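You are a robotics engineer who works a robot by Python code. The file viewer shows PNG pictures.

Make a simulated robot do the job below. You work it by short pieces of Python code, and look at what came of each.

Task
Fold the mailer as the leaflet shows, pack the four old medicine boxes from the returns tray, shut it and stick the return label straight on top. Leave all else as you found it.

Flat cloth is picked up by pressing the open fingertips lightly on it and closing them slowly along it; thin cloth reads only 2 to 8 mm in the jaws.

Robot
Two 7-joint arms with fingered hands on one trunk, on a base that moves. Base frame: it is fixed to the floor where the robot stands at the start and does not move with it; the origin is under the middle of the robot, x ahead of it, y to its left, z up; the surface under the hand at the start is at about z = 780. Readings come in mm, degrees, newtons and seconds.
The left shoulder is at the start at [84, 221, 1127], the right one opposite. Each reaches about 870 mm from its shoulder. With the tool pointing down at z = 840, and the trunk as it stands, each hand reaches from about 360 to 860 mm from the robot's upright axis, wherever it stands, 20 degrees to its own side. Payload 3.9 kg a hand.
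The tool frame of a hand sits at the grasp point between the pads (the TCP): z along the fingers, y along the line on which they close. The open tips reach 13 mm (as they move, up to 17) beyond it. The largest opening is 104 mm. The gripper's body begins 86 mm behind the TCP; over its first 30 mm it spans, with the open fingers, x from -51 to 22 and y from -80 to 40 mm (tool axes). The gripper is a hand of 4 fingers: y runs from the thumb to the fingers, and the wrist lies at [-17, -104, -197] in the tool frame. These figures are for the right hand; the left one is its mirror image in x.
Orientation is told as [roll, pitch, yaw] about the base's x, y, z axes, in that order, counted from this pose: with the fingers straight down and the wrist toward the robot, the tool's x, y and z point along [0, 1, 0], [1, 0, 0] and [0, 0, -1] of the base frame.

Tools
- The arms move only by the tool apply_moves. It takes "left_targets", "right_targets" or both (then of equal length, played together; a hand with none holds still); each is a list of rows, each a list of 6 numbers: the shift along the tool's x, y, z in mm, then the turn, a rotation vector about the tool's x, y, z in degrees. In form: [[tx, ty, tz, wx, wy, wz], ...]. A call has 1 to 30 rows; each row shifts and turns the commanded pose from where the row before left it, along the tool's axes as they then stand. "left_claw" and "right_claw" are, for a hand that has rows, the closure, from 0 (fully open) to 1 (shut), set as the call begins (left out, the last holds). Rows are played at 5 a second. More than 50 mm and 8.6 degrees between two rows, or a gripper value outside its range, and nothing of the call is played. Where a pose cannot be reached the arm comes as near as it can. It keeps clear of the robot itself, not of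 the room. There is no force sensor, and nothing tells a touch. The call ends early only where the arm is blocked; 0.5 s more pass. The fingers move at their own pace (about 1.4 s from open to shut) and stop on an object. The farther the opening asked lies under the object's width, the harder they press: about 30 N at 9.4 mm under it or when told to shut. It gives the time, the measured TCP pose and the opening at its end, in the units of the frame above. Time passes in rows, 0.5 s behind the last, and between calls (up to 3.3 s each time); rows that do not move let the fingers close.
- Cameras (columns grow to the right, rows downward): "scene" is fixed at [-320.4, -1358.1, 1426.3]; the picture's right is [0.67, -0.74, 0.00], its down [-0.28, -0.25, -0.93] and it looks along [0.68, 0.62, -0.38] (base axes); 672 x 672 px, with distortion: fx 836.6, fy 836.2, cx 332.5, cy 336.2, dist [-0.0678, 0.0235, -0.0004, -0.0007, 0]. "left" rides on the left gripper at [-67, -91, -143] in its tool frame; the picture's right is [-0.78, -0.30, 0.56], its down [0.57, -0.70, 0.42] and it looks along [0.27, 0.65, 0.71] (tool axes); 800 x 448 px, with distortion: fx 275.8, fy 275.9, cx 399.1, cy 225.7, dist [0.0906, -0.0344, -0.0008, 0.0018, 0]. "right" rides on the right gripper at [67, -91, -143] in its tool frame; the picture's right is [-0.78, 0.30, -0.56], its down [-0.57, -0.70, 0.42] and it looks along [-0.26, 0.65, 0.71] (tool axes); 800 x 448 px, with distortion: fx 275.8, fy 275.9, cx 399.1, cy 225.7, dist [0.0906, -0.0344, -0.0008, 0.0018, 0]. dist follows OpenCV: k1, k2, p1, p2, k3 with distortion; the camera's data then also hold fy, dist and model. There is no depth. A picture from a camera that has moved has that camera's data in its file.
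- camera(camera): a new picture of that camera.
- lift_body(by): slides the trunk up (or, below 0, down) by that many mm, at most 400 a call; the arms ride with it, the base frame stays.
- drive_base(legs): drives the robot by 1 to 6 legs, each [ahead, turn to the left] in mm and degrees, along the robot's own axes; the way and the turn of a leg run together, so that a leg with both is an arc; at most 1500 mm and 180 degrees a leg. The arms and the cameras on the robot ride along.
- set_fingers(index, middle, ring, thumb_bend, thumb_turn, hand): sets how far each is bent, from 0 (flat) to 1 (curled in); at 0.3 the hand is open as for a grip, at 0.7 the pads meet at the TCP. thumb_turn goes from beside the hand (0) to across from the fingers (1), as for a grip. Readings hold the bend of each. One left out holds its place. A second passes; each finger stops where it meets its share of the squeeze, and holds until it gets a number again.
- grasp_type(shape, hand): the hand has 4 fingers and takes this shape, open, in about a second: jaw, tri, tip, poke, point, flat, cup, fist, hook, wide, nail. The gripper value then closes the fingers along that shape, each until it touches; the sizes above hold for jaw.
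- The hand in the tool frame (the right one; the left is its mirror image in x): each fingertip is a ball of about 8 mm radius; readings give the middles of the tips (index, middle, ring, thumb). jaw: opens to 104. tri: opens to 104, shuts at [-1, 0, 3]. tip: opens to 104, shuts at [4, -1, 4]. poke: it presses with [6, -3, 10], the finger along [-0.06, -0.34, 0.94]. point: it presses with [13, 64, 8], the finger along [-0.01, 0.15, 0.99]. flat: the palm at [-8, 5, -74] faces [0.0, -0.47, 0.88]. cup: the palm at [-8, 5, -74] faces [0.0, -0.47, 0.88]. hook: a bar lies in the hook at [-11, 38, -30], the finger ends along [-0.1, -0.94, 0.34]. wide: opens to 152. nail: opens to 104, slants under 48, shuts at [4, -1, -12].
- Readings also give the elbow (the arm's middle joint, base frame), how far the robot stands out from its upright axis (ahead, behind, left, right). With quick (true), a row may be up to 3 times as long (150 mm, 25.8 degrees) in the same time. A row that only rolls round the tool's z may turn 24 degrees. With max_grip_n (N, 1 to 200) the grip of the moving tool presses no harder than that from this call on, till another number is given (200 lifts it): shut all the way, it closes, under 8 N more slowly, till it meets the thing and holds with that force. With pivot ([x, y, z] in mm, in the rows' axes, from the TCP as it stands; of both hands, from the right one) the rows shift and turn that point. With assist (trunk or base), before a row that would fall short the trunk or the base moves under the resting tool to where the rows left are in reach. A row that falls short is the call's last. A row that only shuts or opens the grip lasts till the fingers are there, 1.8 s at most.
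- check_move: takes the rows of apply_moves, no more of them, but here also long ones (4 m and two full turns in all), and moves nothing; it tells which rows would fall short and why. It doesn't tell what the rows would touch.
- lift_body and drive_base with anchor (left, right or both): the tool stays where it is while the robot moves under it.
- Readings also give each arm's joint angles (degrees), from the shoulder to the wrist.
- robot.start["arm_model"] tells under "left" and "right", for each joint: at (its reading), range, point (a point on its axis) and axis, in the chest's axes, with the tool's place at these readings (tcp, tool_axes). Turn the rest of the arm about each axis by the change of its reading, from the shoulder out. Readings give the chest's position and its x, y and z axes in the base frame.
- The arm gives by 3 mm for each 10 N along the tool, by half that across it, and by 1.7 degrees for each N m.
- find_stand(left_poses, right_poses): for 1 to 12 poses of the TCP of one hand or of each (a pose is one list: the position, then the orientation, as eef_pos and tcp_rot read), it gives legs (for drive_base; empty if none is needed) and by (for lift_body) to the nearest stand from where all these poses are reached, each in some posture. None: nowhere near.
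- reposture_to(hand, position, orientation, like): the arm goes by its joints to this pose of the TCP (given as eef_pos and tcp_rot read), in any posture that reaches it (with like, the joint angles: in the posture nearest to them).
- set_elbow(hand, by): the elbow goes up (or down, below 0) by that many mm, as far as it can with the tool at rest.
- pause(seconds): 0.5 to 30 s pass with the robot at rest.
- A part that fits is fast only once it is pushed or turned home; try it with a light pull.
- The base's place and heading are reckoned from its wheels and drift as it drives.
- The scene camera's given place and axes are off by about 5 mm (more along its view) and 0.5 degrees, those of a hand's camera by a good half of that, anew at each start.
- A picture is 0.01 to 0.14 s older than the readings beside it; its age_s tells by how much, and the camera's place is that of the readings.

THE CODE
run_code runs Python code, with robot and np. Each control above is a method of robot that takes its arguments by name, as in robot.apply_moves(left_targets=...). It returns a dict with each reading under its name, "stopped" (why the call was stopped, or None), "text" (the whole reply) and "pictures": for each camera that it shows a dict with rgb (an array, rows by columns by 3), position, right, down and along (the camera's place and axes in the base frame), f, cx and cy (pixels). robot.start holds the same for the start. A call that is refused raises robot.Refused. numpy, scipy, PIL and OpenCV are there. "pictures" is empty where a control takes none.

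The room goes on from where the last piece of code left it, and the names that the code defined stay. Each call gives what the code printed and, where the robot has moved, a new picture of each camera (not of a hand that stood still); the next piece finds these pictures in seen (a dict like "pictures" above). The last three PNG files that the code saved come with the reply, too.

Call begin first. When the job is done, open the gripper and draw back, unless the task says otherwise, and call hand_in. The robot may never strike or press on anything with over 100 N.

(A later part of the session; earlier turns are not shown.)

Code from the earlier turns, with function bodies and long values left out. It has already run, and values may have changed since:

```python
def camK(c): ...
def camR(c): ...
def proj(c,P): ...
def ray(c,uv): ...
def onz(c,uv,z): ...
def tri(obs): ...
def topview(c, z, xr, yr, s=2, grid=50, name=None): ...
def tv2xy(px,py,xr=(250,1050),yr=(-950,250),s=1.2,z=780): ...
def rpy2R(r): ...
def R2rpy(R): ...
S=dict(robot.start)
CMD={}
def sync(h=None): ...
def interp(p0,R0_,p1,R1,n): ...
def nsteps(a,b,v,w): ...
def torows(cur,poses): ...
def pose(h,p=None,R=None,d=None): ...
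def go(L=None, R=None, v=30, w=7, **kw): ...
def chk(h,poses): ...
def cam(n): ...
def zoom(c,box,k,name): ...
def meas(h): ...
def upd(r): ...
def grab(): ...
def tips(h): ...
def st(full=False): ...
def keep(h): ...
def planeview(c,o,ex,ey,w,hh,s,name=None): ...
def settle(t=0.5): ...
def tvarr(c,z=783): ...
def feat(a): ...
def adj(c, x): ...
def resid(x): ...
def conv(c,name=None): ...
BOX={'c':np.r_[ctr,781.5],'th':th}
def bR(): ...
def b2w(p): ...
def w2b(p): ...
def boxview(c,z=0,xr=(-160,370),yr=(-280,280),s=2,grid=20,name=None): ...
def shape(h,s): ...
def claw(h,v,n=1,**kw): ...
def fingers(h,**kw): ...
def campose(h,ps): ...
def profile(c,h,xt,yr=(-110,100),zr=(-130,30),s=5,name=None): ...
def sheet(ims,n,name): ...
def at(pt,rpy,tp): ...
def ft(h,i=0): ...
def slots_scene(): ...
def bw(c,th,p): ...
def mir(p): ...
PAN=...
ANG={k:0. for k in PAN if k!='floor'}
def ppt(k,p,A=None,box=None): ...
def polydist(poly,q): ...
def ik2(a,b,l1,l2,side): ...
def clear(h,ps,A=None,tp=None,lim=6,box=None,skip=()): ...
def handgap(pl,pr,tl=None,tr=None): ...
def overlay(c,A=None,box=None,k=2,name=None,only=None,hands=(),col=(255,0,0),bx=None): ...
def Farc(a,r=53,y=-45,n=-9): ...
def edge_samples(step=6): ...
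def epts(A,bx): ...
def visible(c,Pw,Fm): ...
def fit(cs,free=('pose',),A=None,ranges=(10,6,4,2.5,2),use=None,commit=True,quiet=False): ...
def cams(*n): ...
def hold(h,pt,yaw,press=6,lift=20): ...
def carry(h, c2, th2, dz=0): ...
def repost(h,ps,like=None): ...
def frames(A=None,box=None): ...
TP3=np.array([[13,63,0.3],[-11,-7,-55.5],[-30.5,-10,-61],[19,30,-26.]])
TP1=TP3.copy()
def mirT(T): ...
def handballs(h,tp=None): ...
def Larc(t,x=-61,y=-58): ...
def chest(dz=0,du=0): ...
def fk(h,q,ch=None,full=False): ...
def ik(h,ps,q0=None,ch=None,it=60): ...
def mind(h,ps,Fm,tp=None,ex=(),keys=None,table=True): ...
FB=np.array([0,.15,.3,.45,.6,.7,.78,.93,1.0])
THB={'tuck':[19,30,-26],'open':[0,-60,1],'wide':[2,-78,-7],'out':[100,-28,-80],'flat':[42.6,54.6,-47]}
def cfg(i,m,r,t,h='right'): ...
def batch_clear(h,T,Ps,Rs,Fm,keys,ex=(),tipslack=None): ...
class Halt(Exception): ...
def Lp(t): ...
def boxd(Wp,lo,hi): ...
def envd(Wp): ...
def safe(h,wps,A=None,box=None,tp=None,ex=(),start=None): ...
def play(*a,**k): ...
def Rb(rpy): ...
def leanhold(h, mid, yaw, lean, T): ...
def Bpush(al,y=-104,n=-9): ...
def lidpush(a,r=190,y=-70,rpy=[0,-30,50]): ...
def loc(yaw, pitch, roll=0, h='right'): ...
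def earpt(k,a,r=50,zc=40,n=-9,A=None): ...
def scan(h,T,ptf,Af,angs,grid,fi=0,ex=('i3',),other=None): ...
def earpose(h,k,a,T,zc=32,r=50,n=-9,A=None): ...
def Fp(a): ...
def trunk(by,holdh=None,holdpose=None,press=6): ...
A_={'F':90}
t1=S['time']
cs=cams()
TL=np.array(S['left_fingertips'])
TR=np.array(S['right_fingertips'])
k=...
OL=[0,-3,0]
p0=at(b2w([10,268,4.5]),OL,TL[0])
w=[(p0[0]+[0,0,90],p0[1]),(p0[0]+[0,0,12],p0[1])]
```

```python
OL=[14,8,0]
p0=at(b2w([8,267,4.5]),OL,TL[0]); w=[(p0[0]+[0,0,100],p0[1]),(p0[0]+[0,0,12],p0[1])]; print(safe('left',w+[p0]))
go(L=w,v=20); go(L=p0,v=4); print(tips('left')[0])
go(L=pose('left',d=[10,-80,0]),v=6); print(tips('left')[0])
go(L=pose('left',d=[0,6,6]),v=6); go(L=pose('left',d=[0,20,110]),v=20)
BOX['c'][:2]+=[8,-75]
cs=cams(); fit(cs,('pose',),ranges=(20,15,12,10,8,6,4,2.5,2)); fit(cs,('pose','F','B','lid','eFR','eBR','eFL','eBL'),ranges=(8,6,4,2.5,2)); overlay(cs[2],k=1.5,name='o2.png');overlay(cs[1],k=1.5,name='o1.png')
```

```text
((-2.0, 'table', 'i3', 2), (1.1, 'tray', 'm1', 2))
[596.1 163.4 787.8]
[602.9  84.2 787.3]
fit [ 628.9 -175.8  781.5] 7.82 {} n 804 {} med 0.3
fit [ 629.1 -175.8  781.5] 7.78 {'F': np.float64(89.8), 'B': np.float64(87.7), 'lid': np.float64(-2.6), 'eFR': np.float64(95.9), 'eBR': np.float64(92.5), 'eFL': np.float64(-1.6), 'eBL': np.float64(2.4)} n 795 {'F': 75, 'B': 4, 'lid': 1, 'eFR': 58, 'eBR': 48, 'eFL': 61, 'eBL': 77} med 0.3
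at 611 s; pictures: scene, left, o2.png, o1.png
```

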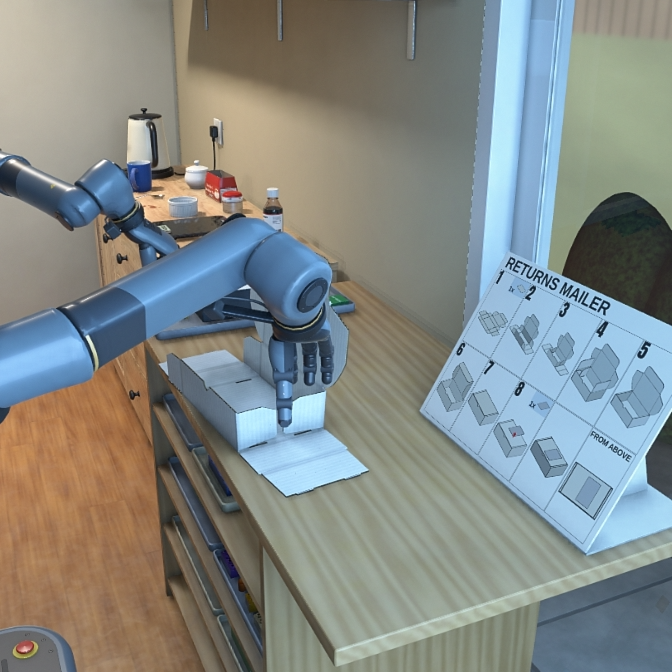

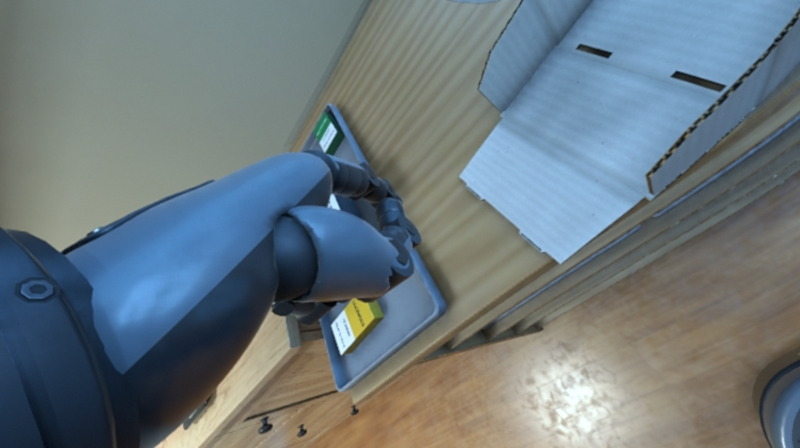

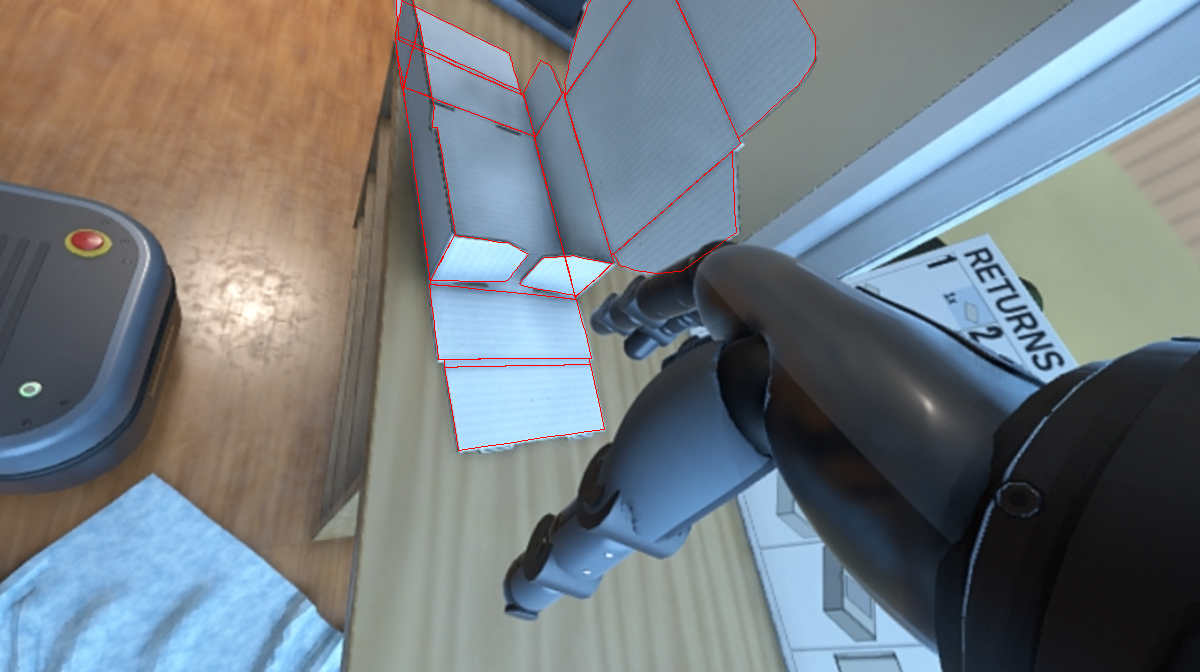

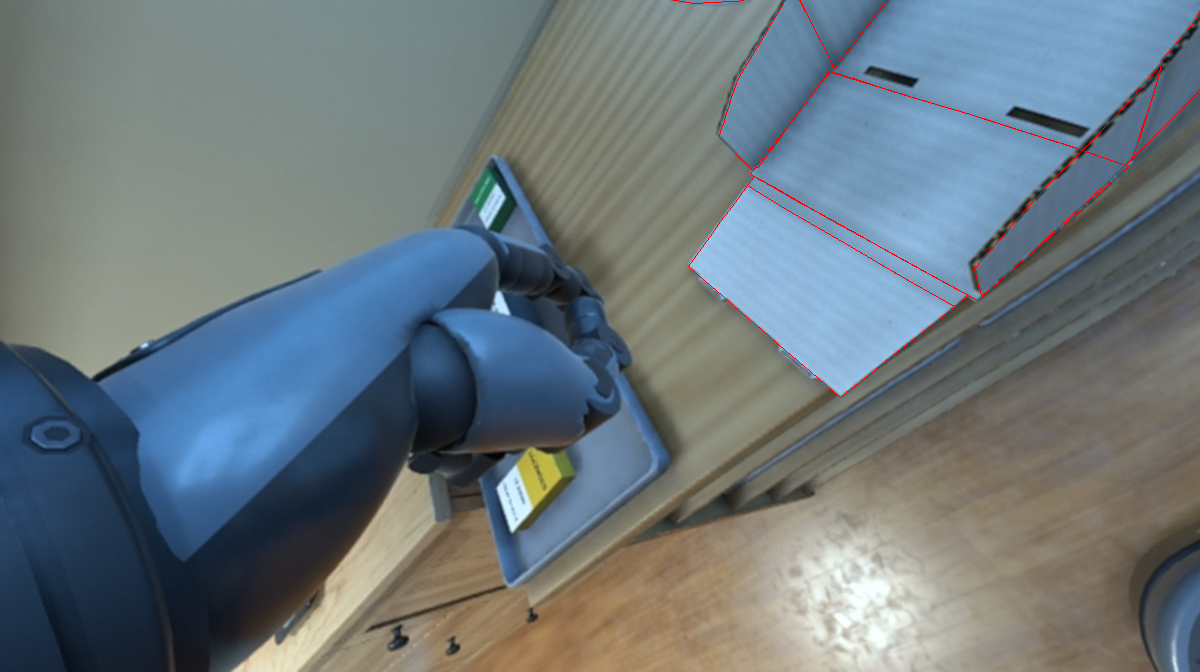

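```python
TR=np.array(S['right_fingertips']); TL=np.array(S['left_fingertips'])
HR=leanhold('right',(-5,-22),82,-8,TR); print(w2b(HR[0]+TR@HR[1].T))
w=[(HR[0]+[-10,-60,130],HR[1]),(HR[0]+[-5,0,100],HR[1]),(HR[0]+[0,0,14],HR[1])]; print(safe('right',w))
k='eBL'; A_={'B':88}; d=bR()@[0,1,0]
p0=earpose('left',k,-13,TL,A=A_)
wl=[(p0[0]+d*50+[-30,0,70],p0[1]),(p0[0]+d*42,p0[1]),p0]; print(safe('left',wl))
print([clear('left',earpose('left',k,a,TL,A=A_),{k:a,**A_},lim=3) for a in [10,50,90,125]],handgap(earpose('left',k,125,TL,A=A_),HR))
go(R=w,v=22); go(R=(HR[0]+[0,0,-6],HR[1]),v=5)
go(L=wl[:2],v=22)
cs=cams(); fit(cs,('pose','B','lid',k),ranges=(8,6,4,2.5,2))
go(L=earpose('left',k,-13,TL,A=A_),v=15)
go(L=[earpose('left',k,a,TL,A=A_) for a in list(range(-5,116,10))+[123]],v=9); t1=S['time']
cs=cams('left','right'); fit(cs,('pose','B','lid',k),{k:122},ranges=(15,10,8,6,4,2.5,2)); settle(2)
print('held',S['time']-t1); go(L=[earpose('left',k,a,TL,A=A_) for a in range(115,54,-10)],v=10)
cs=cams(); fit(cs,('pose','F','B','lid',k),{k:92},ranges=(15,10,8,6,4,2.5,2)); overlay(cs[2],k=1.5,name='o2.png');overlay(cs[1],k=1.5,name='o1.png'); st(True)
```

```text
[[ -1.8  37.4   9. ]
 [ 21.3  35.2  10.8]
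 [ 44.7  32.3  17.6]
 [ -8.2 -81.4  10. ]]
((15.0, 'floor', 'i3', 2), (248.8, 'leaf', 't3', 2))
((2.2, 'eBL', 't3', 2), (5.5, 'disp', 'wrist', 1))
[{'eBL': ('i3', 0.2)}, {'eBL': ('i3', 0.2)}, {'eBL': ('i3', 0.2)}, {'eBL': ('i3', 0.2)}] (34.4, 'i3', 'm2')
fit [ 629.2 -176.1  781.5] 7.78 {'B': np.float64(86.2), 'lid': np.float64(0.1), 'eBL': np.float64(0.7)} n 652 {'B': 2, 'lid': 5, 'eBL': 41} med 0.52
fit [ 629.6 -175.4  781.5] 7.6 {'B': np.float64(89.7), 'lid': np.float64(1.4), 'eBL': np.float64(117.9)} n 294 {'B': 0, 'lid': 0, 'eBL': 11} med 0.42
held 4.300000000000068
fit [ 628.9 -175.5  781.5] 7.71 {'F': np.float64(88.9), 'B': np.float64(88.0), 'lid': np.float64(-0.4), 'eBL': np.float64(95.1)} n 630 {'F': 89, 'B': 3, 'lid': 3, 'eBL': 39} med 0.39
left [619.6  33.1 796.7] [-26.7 -11.5 -49.7] err [0.9 1.4 1.7] [ 0.1 -0.3  0.1] w 96.0 point [0.3, 1.0, 1.0, 0.99, 0.87]
   joints [32.3, 54.2, -41.2, 91.3, 109.0, -51.0, -30.7] elbow [ 292.8  319.6 1026.9] 
   tips [[650.3, -20.3, 815.5], [636.5, 67.7, 839.0], [650.0, 80.9, 834.5], [631.5, 12.7, 833.8]]
right [ 633.7 -195.   795.1] [-8.  -1.3 89.6] err [0.5 2.4 7. ] [ 0.6 -0.1 -0.1] w 89.8 jaw [0.35, 0.3, 0.3, 0.4, 0.97]
   joints [34.3, 42.9, -41.0, 98.6, 77.3, -63.0, -50.3] elbow [ 326.  -496.1  999. ] 
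   tips [[622.9, -141.6, 791.0], [645.0, -135.2, 794.3], [669.6, -135.5, 800.8], [632.8, -252.1, 792.2]]
t 636.7 base [16.0, -131.3, -23.0] chest [  67.1 -113.9 1160.6] stopped None
at 639 s; pictures: scene, right, left, o2.png, o1.png
```

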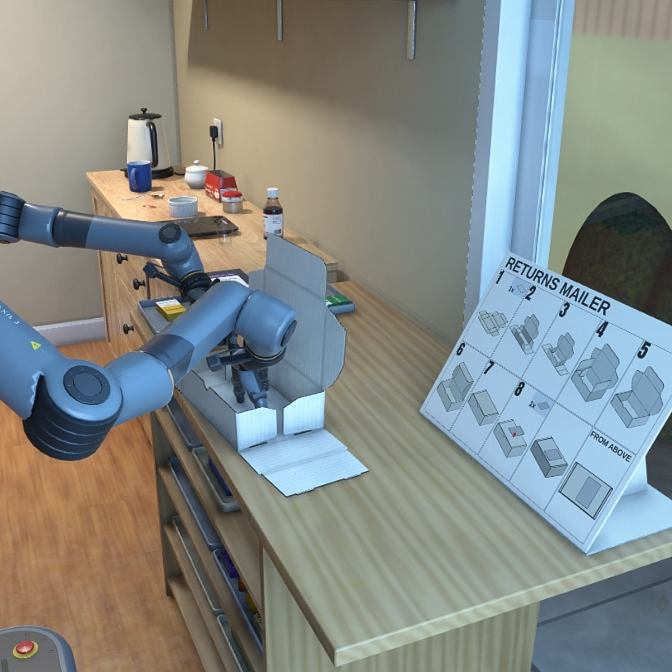

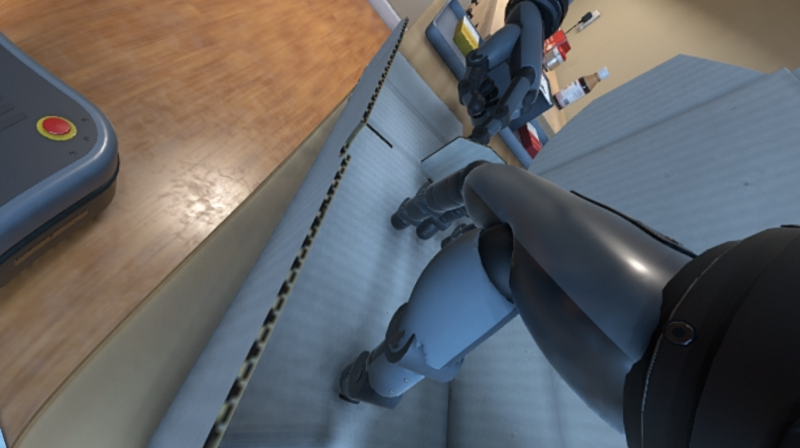

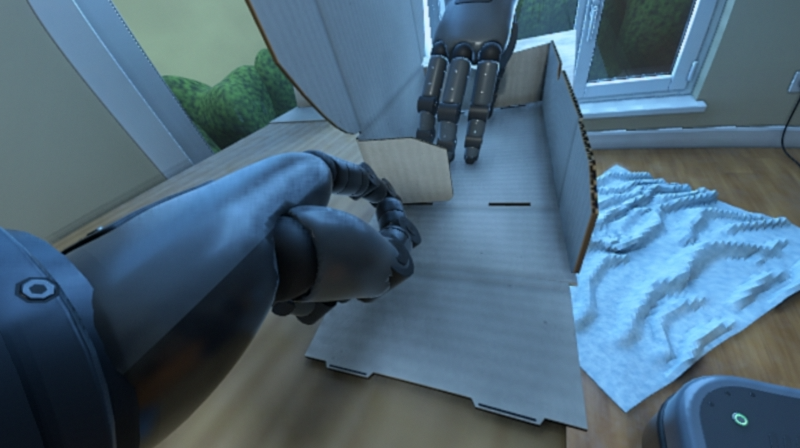

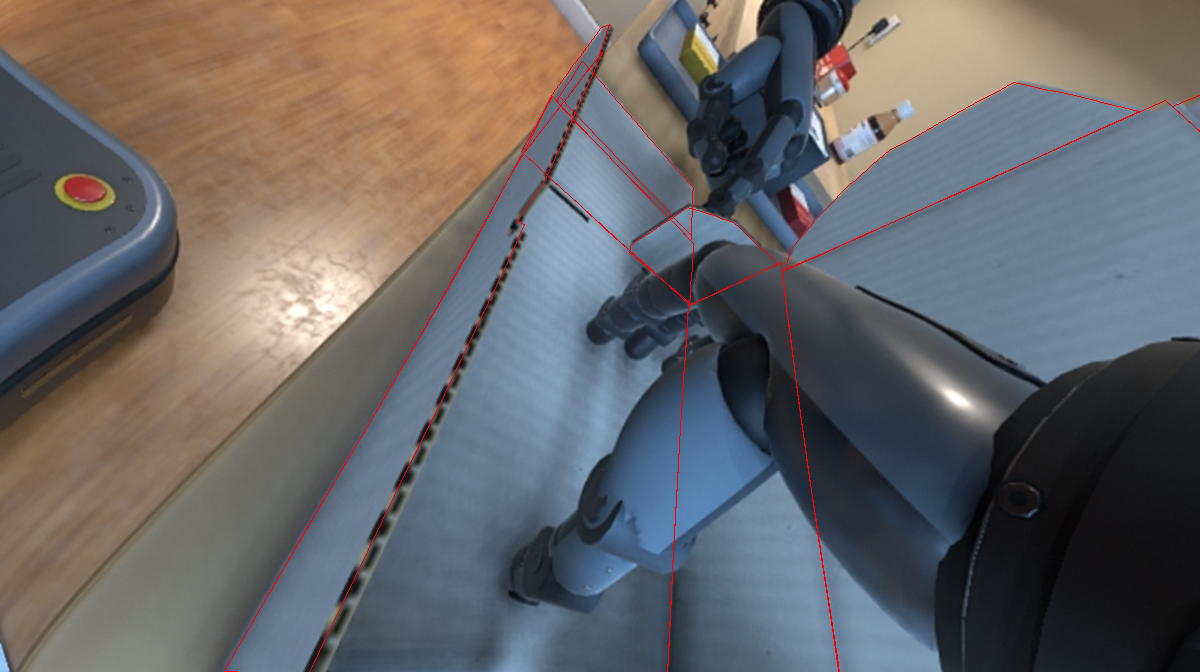

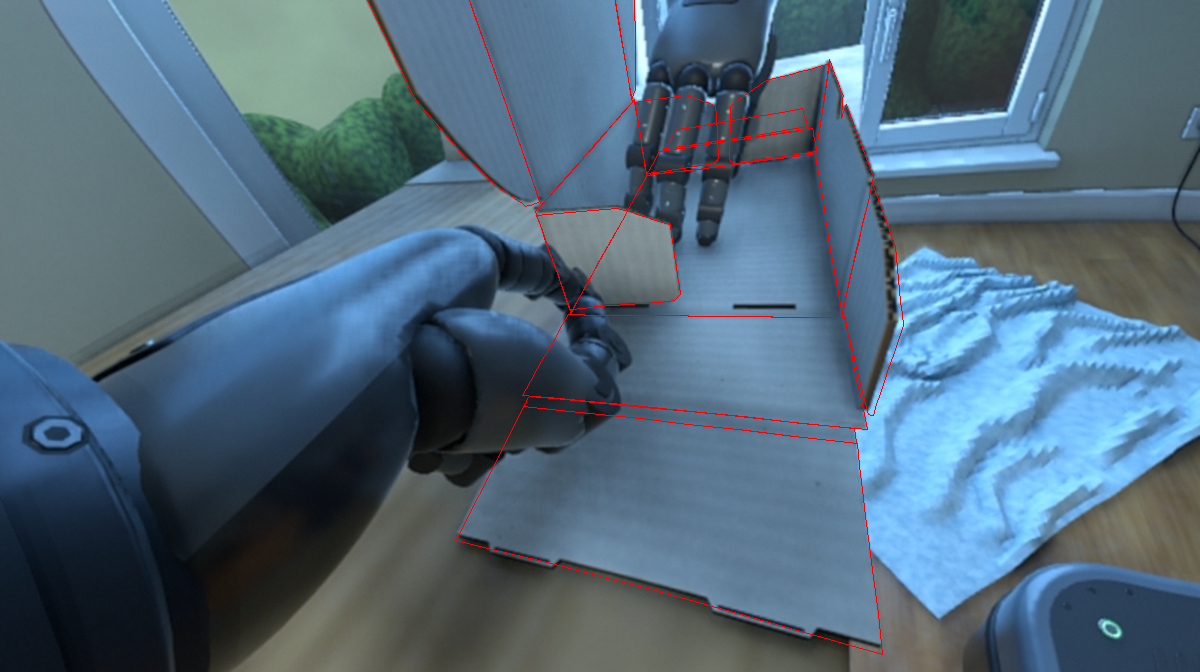

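```python
k='eFL'; A_={'F':89}
p0=earpose('left',k,-14,TL,A=A_)
w=[pose('left',d=d*45+[-10,0,25]),(p0[0]+d*50+[0,0,25],p0[1]),p0]; print(safe('left',w))
print([clear('left',earpose('left',k,a,TL,A=A_),{k:a,**A_},lim=3) for a in [10,50,90,125]],handgap(earpose('left',k,125,TL,A=A_),meas('right')))
go(L=w,v=18)
go(L=[earpose('left',k,a,TL,A=A_) for a in list(range(-5,116,10))+[122]],v=9); t1=S['time']
cs=cams('left','right'); fit(cs,('F',k),{k:122},ranges=(15,10,8,6,4,2.5,2)); settle(2)
print('held',S['time']-t1); go(L=[earpose('left',k,a,TL,A=A_) for a in range(115,54,-10)],v=10)
go(L=pose('left',d=d*50+[0,0,70]),v=20)
cs=cams(); fit(cs,('pose','F','B','lid',k,'eBL'),{k:92},ranges=(15,10,8,6,4,2.5,2)); overlay(cs[2],k=1.5,name='o2.png');overlay(cs[1],k=1.5,name='o1.png'); st(True)
```

```text
((9.7, 'eFL', 'i3', 2), (25.2, 'disp', 'wrist', 0))
[{'eFL': ('i3', 0.2)}, {'eFL': ('i3', 0.6)}, {'eFL': ('i3', 0.9)}, {'eFL': ('i3', 0.9)}] (50.4, 'i3', 'i2')
fit [ 628.9 -175.5  781.5] 7.71 {'F': np.float64(90.0), 'eFL': np.float64(122.6)} n 319 {'F': 74, 'eFL': 31} med 0.37
held 4.0
fit [ 629.3 -175.1  781.5] 7.63 {'F': np.float64(89.1), 'B': np.float64(88.8), 'lid': np.float64(-2.0), 'eFL': np.float64(97.9), 'eBL': np.float64(94.0)} n 674 {'F': 89, 'B': 2, 'lid': 7, 'eFL': 45, 'eBL': 24} med 0.3
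left [549.8  79.6 871.9] [  5.2 -12.5 -67.4] err [-1.7  0.4  1.2] [-0.4 -0.4 -0.1] w 96.1 point [0.3, 1.0, 1.0, 0.99, 0.87]
   joints [16.8, 81.5, -32.0, 127.3, 96.0, -35.8, -35.1] elbow [ 200.5  391.8 1120.9] 
   tips [[561.4, 18.2, 883.5], [548.4, 99.5, 925.5], [563.9, 109.6, 931.4], [540.4, 49.5, 902.6]]
right [ 633.5 -194.6  795.4] [-8.1 -1.5 89.6] err [0.3 2.8 7.3] [ 0.8 -0.2 -0.1] w 88.8 jaw [0.36, 0.3, 0.3, 0.4, 0.98]
   joints [34.1, 42.8, -40.9, 98.4, 77.5, -62.8, -50.6] elbow [ 327.2 -496.2  996.5] 
   tips [[622.3, -142.4, 789.8], [644.9, -134.8, 794.8], [669.4, -135.1, 801.4], [631.8, -250.9, 792.8]]
t 658.0 base [16.0, -131.3, -23.0] chest [  67.5 -114.5 1163.6] stopped None
at 660 s; pictures: scene, left, o2.png, o1.png
```

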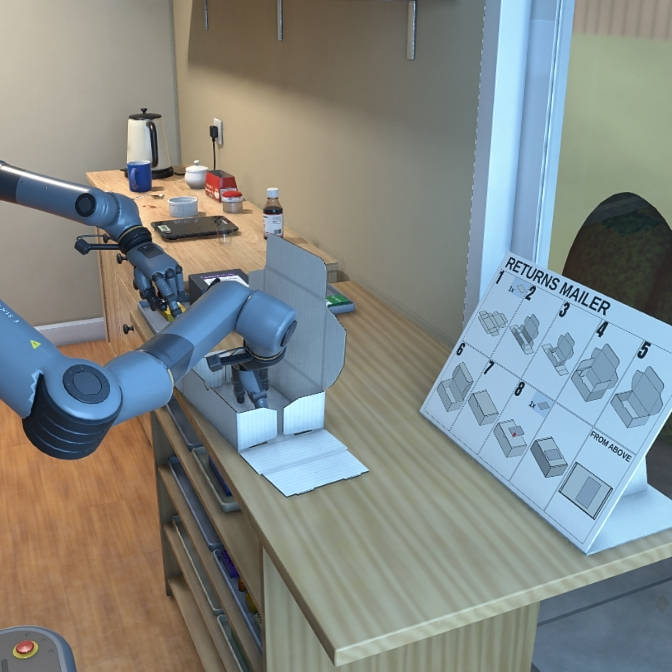

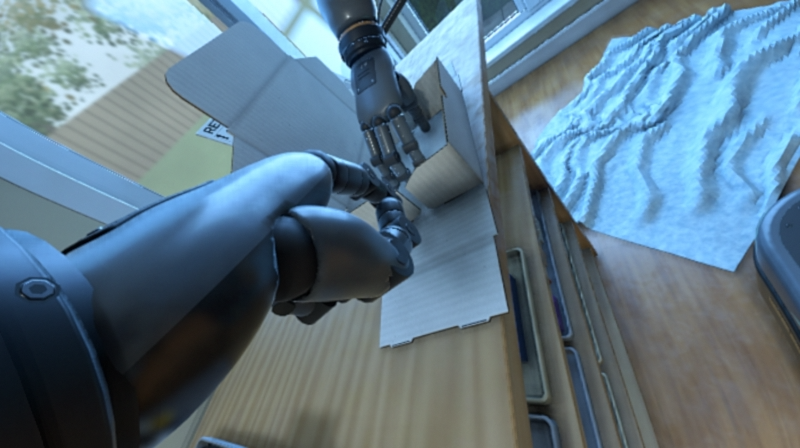

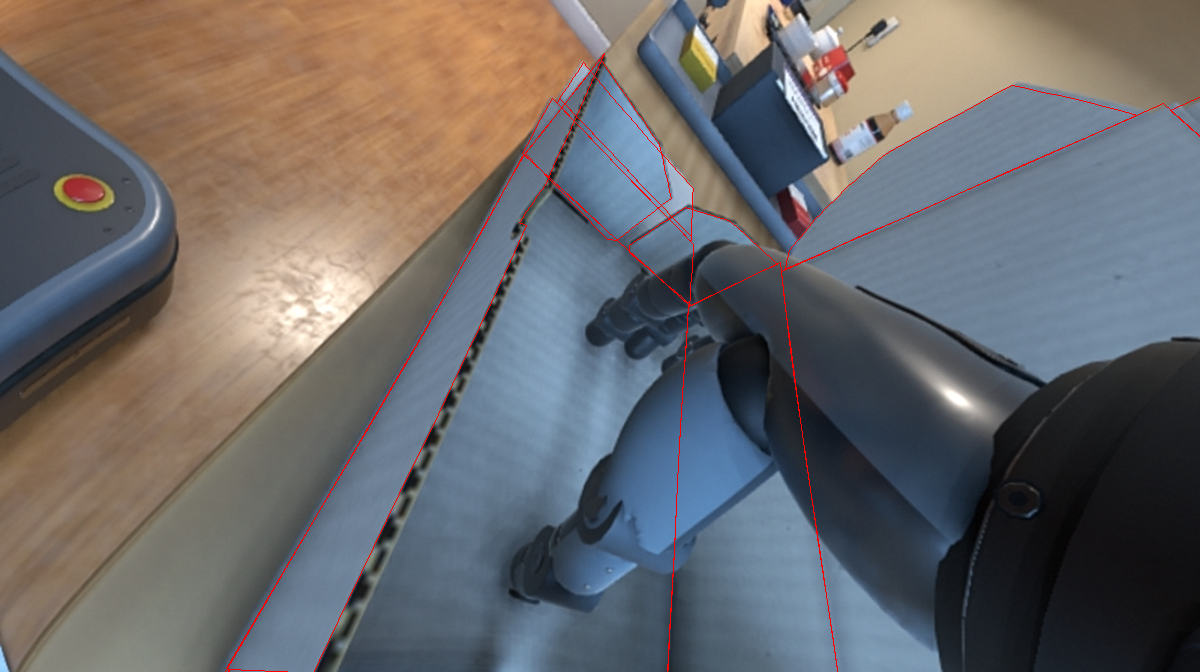

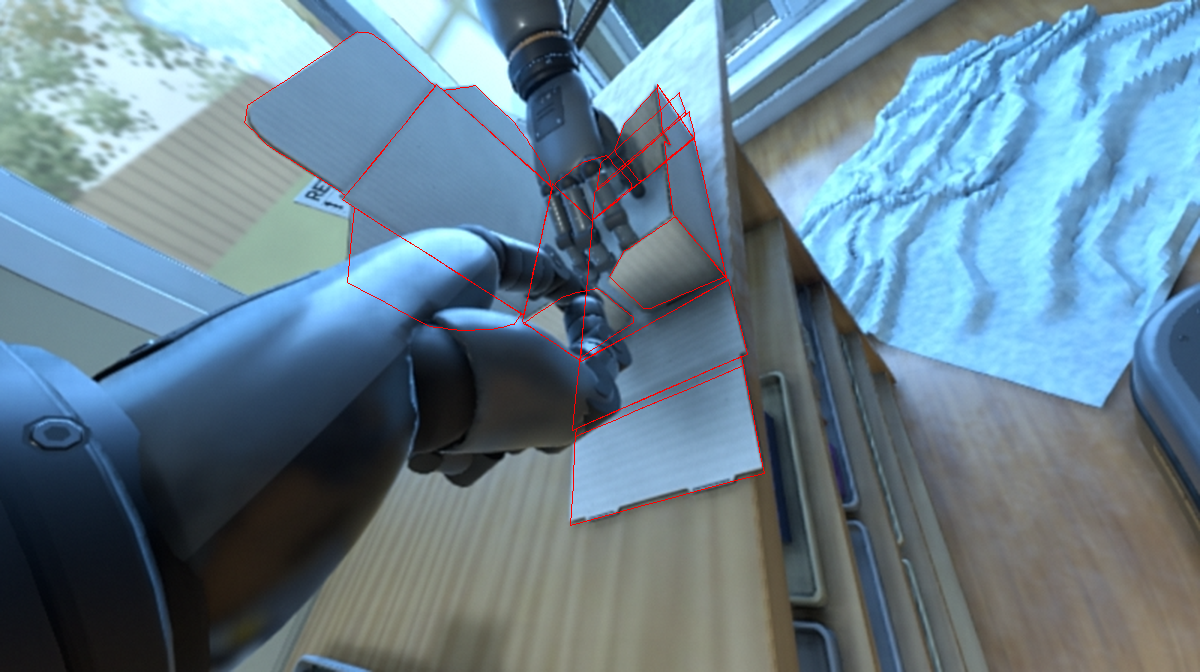

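```python
go(R=pose('right',d=[0,0,30]),v=8); claw('right',0.0,2); settle(0.5); TR=np.array(S['right_fingertips']); print(TR)
Rn=Rb([0,0,90])
pL=at(b2w([-10,105,28]),Rn,TR[0]); pR=at(b2w([0,-105.5,28]),Rn,TR[3]); pC=(b2w([0,0,29]),Rn)
for p_ in [pL,pR]: print(clear('right',p_,lim=4),clear('right',p_,{e:90 for e in ['eFL','eFR','eBL','eBR']},lim=4))
```

```text
[[ 11.7  58.4   2.9]
 [-10.5  59.9   3.7]
 [-35.7  59.9   0.6]
 [  0.5 -60.1   1.2]]
{'eFL': ('i3', -8.2), 'eBL': ('m3', -9.1)} {'eFL': ('i3', -0.8), 'eBL': ('m2', -9.7)}
{'eFR': ('t3', -3.8), 'eBR': ('t3', -2.0)} {'eFR': ('t3', 0.2), 'eBR': ('t3', 0.3)}
at 666 s; pictures: scene, right
```

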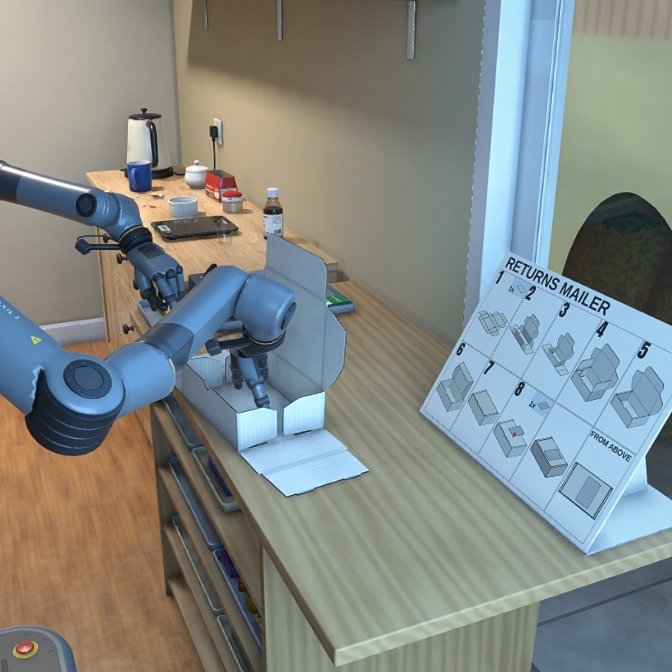

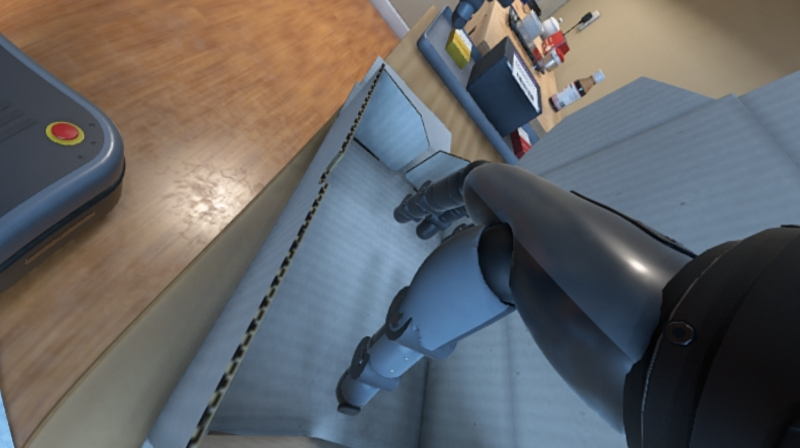

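```python
print(BOX, ANG)
print(PAN)
st(True)
cs=cams()
```

```text
{'c': array([ 629.3, -175.1,  781.5]), 'th': np.float64(7.631611054853989)} {'F': np.float64(89.09610663816935), 'B': np.float64(88.84062743296884), 'lid': np.float64(-1.9507889203934181), 'T': 0.0, 'eFL': np.float64(97.94451722571145), 'eBL': np.float64(94.02752935467143), 'DL': 0.0, 'SL': 0.0, 'PL': 0.0, 'IL': 0.0, 'eFR': np.float64(95.85687871719189), 'eBR': np.float64(92.53867926262166), 'DR': 0.0, 'SR': 0.0, 'PR': 0.0, 'IR': 0.0}
{'floor': (None, [(-74.5, -115.5), (74.5, -115.5), (74.5, 115.5), (-74.5, 115.5)], None, None), 'F': ('floor', [(-74.5, -113), (-74.5, 113), (-142.5, 113), (-142.5, 10), (-133, 0), (-142.5, -10), (-142.5, -113)], (-74.5, 0), (-1, 0)), 'B': ('floor', [(74.5, -113), (74.5, 113), (142, 113), (142, -113)], (74.5, 0), (1, 0)), 'lid': ('B', [(142, -105), (142, 105), (286.5, 105), (286.5, -105)], (142, 0), (1, 0)), 'T': ('lid', [(286.5, -100), (286.5, 100), (331, 100), (345, 94), (350.5, 80), (350.5, -80), (345, -94), (331, -100)], (286.5, 0), (1, 0)), 'eFL': ('F', [(-77, 113), (-77, 179), (-81, 183), (-124, 183), (-137, 158), (-140, 113)], (0, 113), (0, 1)), 'eBL': ('B', [(140, 113), (137, 158), (124, 183), (81, 183), (77, 179), (77, 113)], (0, 113), (0, 1)), 'DL': ('lid', [(144, 105), (148, 120), (165, 137), (185, 152), (207, 163.5), (259, 163.5), (279, 105)], (0, 105), (0, 1)), 'SL': ('floor', [(-75.5, 115.5), (75.5, 115.5), (75.5, 184.5), (-75.5, 184.5)], (0, 115.5), (0, 1)), 'PL': ('SL', [(-71.5, 184.5), (71.5, 184.5), (71.5, 191.5), (-71.5, 191.5)], (0, 184.5), (0, 1)), 'IL': ('PL', [(-71.5, 191.5), (71.5, 191.5), (68.5, 257.5), (-68.5, 257.5)], (0, 191.5), (0, 1)), 'eFR': ('F', [(-140, -113), (-137, -158), (-124, -183), (-81, -183), (-77, -179), (-77, -113)], (0, -113), (0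, -1)), 'eBR': ('B', [(77, -113), (77, -179), (81, -183), (124, -183), (137, -158), (140, -113)], (0, -113), (0, -1)), 'DR': ('lid', [(279, -105), (259, -163.5), (207, -163.5), (185, -152), (165, -137), (148, -120), (144, -105)], (0, -105), (0, -1)), 'SR': ('floor', [(-75.5, -184.5), (75.5, -184.5), (75.5, -115.5), (-75.5, -115.5)], (0, -115.5), (0, -1)), 'PR': ('SR', [(-71.5, -191.5), (71.5, -191.5), (71.5, -184.5), (-71.5, -184.5)], (0, -184.5), (0, -1)), 'IR': ('PR', [(-68.5, -257.5), (68.5, -257.5), (71.5, -191.5), (-71.5, -191.5)], (0, -191.5), (0, -1))}
left [550.5  79.7 871.9] [  5.1 -12.4 -67.4] err [-0.9  0.5  1.2] [-0.3 -0.2 -0.1] w 96.1 point [0.3, 1.0, 1.0, 0.99, 0.87]
   joints [16.9, 81.4, -32.1, 127.3, 96.0, -35.8, -35.1] elbow [ 201.5  390.9 1118.9] 
   tips [[562.2, 18.3, 883.5], [549.3, 99.5, 925.5], [564.8, 109.7, 931.4], [541.1, 49.6, 902.6]]
right [ 631.6 -198.9  818.7] [-8.  -0.7 89.6] err [-1.6 -1.5  0.6] [ 0.  -0.1 -0.1] w 97.5 jaw [0.32, 0.3, 0.3, 0.07, 0.97]
   joints [35.1, 44.6, -39.7, 101.5, 77.8, -65.3, -47.8] elbow [ 330.4 -502.2 1006.6] 
   tips [[620.8, -140.4, 814.9], [642.9, -139.1, 817.2], [667.5, -139.3, 823.8], [630.9, -259.0, 816.7]]
t 665.4 base [16.0, -131.3, -23.0] chest [  70.4 -113.8 1163.9] stopped None
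at 669 s; pictures: none, as the robot has not moved
```

```python
from PIL import Image
overlay(cs[0],box=(150,200,560,500),k=3,name='a.png')
Image.fromarray(cs[1]['rgb']).resize((1600,896),Image.LANCZOS).save('b.png')
Image.fromarray(cs[2]['rgb']).resize((1600,896),Image.LANCZOS).save('c.png')
print(FB, THB, TP3, TP1)
```

```text
[0.  0.1 0.3 0.5 0.6 0.7 0.8 0.9 1. ] {'tuck': [19, 30, -26], 'open': [0, -60, 1], 'wide': [2, -78, -7], 'out': [100, -28, -80], 'flat': [42.6, 54.6, -47]} [[ 13.   63.    0.3]
 [-11.   -7.  -55.5]
 [-30.5 -10.  -61. ]
 [ 19.   30.  -26. ]] [[ 15.   85.  -14. ]
 [-11.   -7.  -55.5]
 [-30.5 -10.  -61. ]
 [ 19.   30.  -26. ]]
at 669 s; pictures: a.png, b.png, c.png
```

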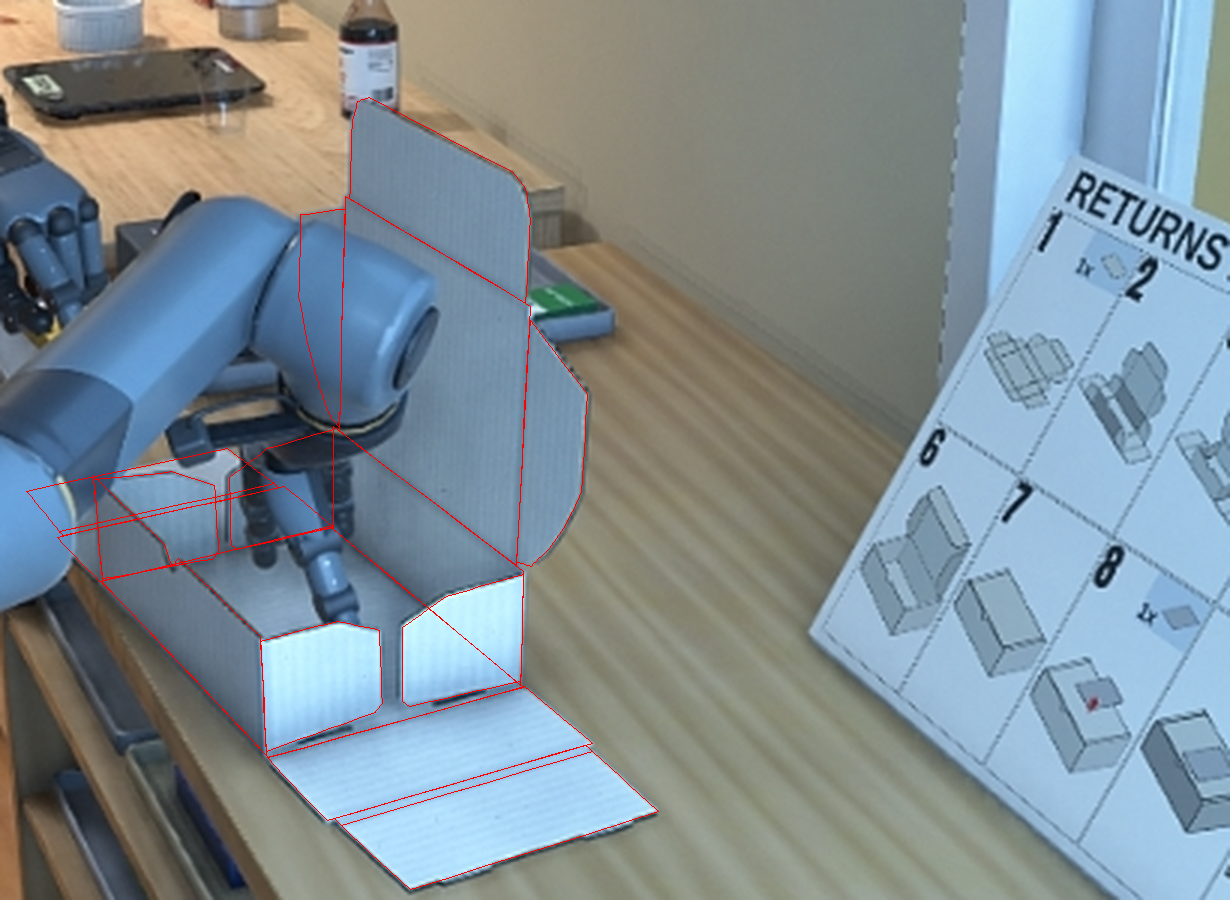

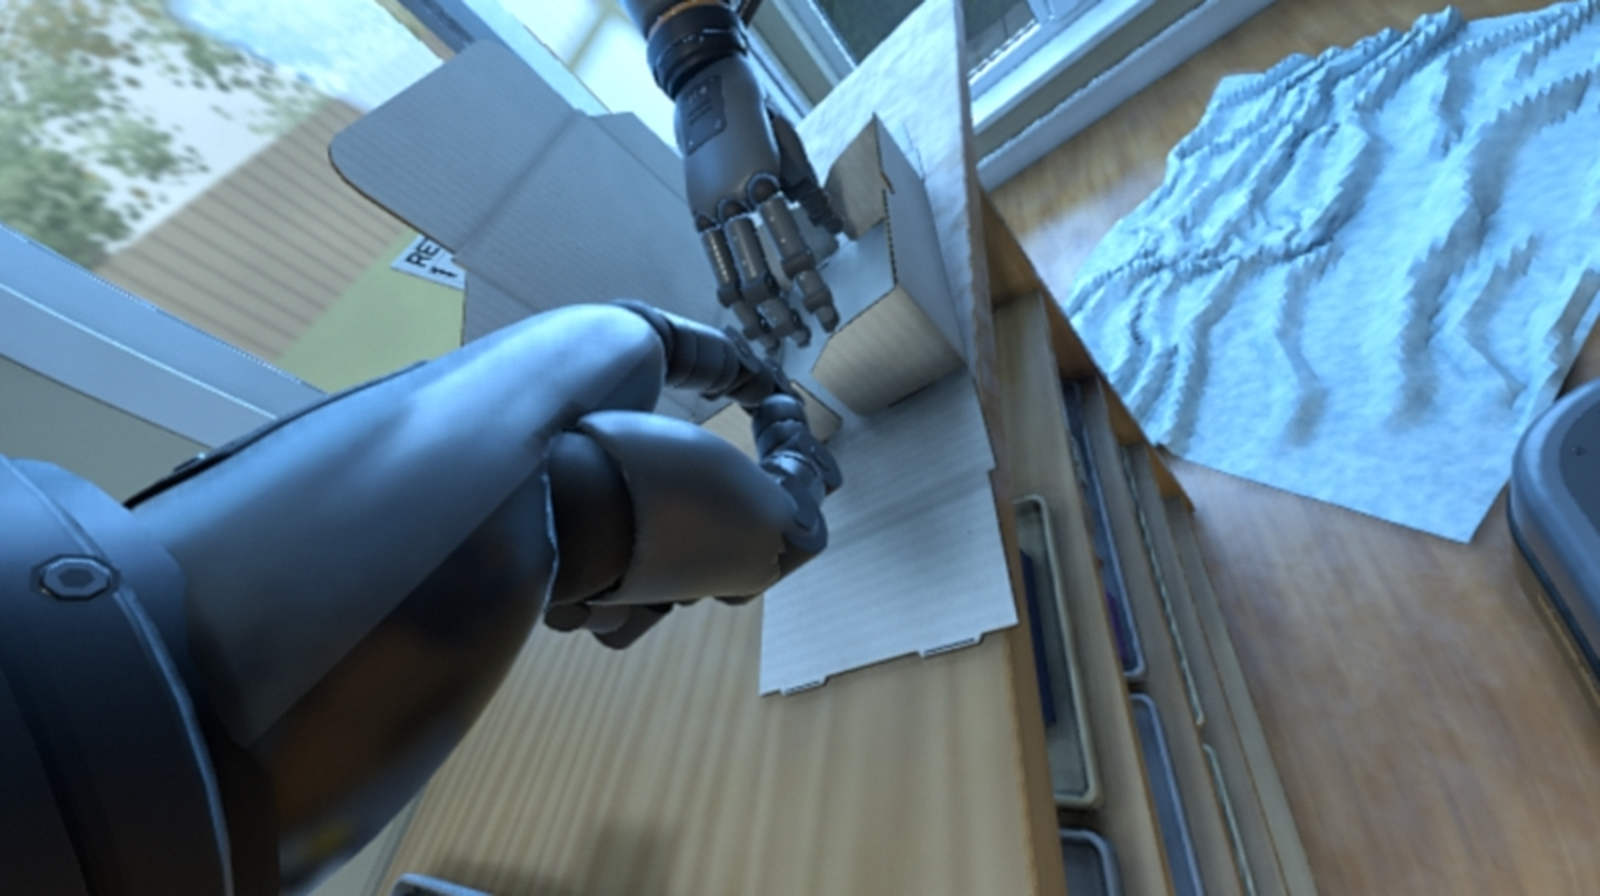

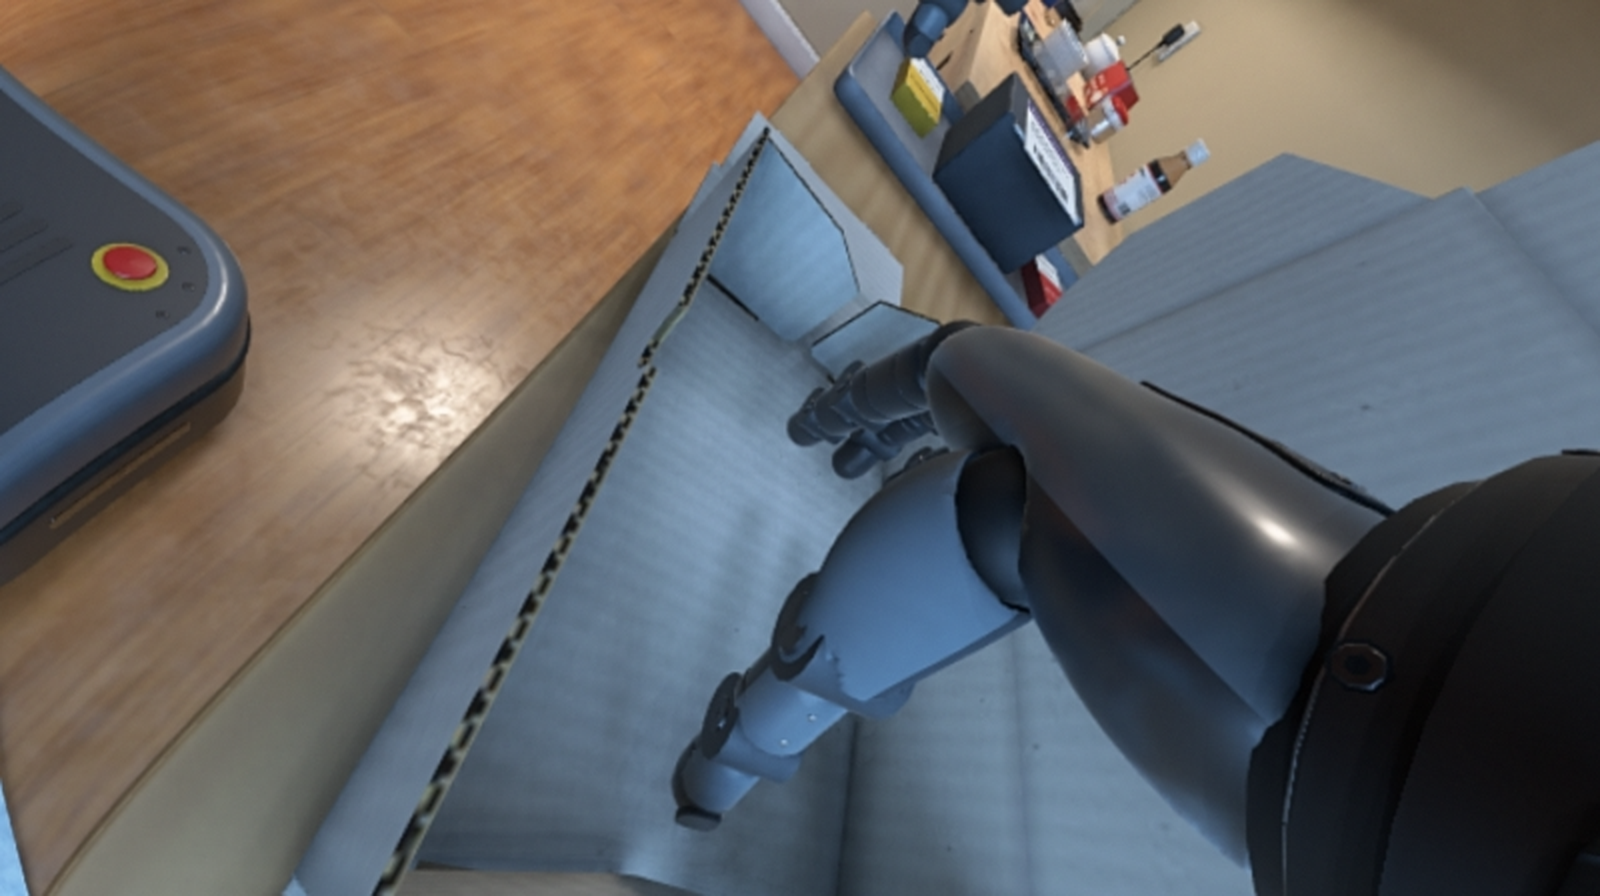

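```python
TR=np.array(S['right_fingertips'],float); print(TR)
Rn=Rb([0,0,90])
pR=at(b2w([0,-105.0,28]),Rn,TR[3])
pL=at(b2w([-12,101,28]),Rb([0,-8,90]),TR[0])
A90={**ANG,'eFL':90,'eBL':90,'eFR':90,'eBR':90}
print(clear('right',pR,A90),clear('right',pL,A90))
print(chk('right',[pR,pL]))
print(handgap(CMD['left'],pL))
```

```text
[[ 11.7  58.4   2.9]
 [-10.5  59.9   3.7]
 [-35.7  59.9   0.6]
 [  0.5 -60.1   1.2]]
{'eFR': ('t3', 0.6), 'eBR': ('t3', 0.7)} {'floor': ('t3', 5.2), 'eFL': ('i3', 3.2), 'eBL': ('m2', -3.8)}
every row is in reach
right fingertips at the last pose, as now bent (base frame): [[520.0, -316.0, 809.0], [543.0, -321.0, 808.0], [566.0, -328.0, 811.0], [498.0, -432.0, 794.0]]
(96.3, 'i3', 'm1')
at 671 s; pictures: scene
```

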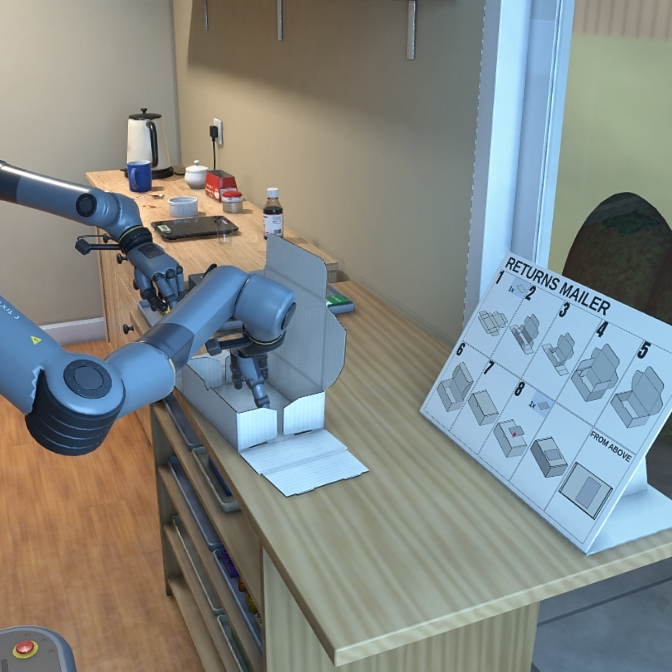

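```python
pL=at(b2w([-14,103,32]),Rb([0,-10,80]),TR[0])
print(clear('right',pL,A90))
p0=CMD['right']
go(R=pR,v=8); settle(0.6)
go(R=p0,v=15)
pm=(pL[0]+bR()@np.array([0,-18,0]),pL[1])
go(R=pm,v=20); go(R=pL,v=5); settle(0.6)
go(R=pm,v=10); settle(0.5)
cs=cams()
fit(cs,('pose','F','B','lid','eFL','eBL','eFR','eBR'))
st()
```

```text
{'floor': ('t3', 5.1), 'eFL': ('i3', 1.2), 'eBL': ('m2', -1.3)}
fit [ 629.6 -176.1  781.5] 7.63 {'F': np.float64(89.1), 'B': np.float64(89.7), 'lid': np.float64(-3.3), 'eFL': np.float64(89.7), 'eBL': np.float64(90.1), 'eFR': np.float64(86.7), 'eBR': np.float64(94.7)} n 653 {'F': 83, 'B': 2, 'lid': 9, 'eFL': 39, 'eBL': 13, 'eFR': 42, 'eBR': 31} med 0.3
left [550.5  79.7 871.9] [  5.1 -12.4 -67.4] err [-0.9  0.5  1.2] [-0.3 -0.2 -0.1] w 96.1 point [0.3, 1.0, 1.0, 0.99, 0.87]
right [ 613.1 -152.3  806. ] [ 0.1 -9.9 87.6] err [-0.4 -1.2 -0.2] [-0.1  0.1 -0. ] w 97.5 jaw [0.31, 0.3, 0.3, 0.07, 0.97]
t 684.2 base [16.0, -131.3, -23.0] chest [  70.4 -113.8 1163.9] stopped None
at 686 s; pictures: scene, right
```

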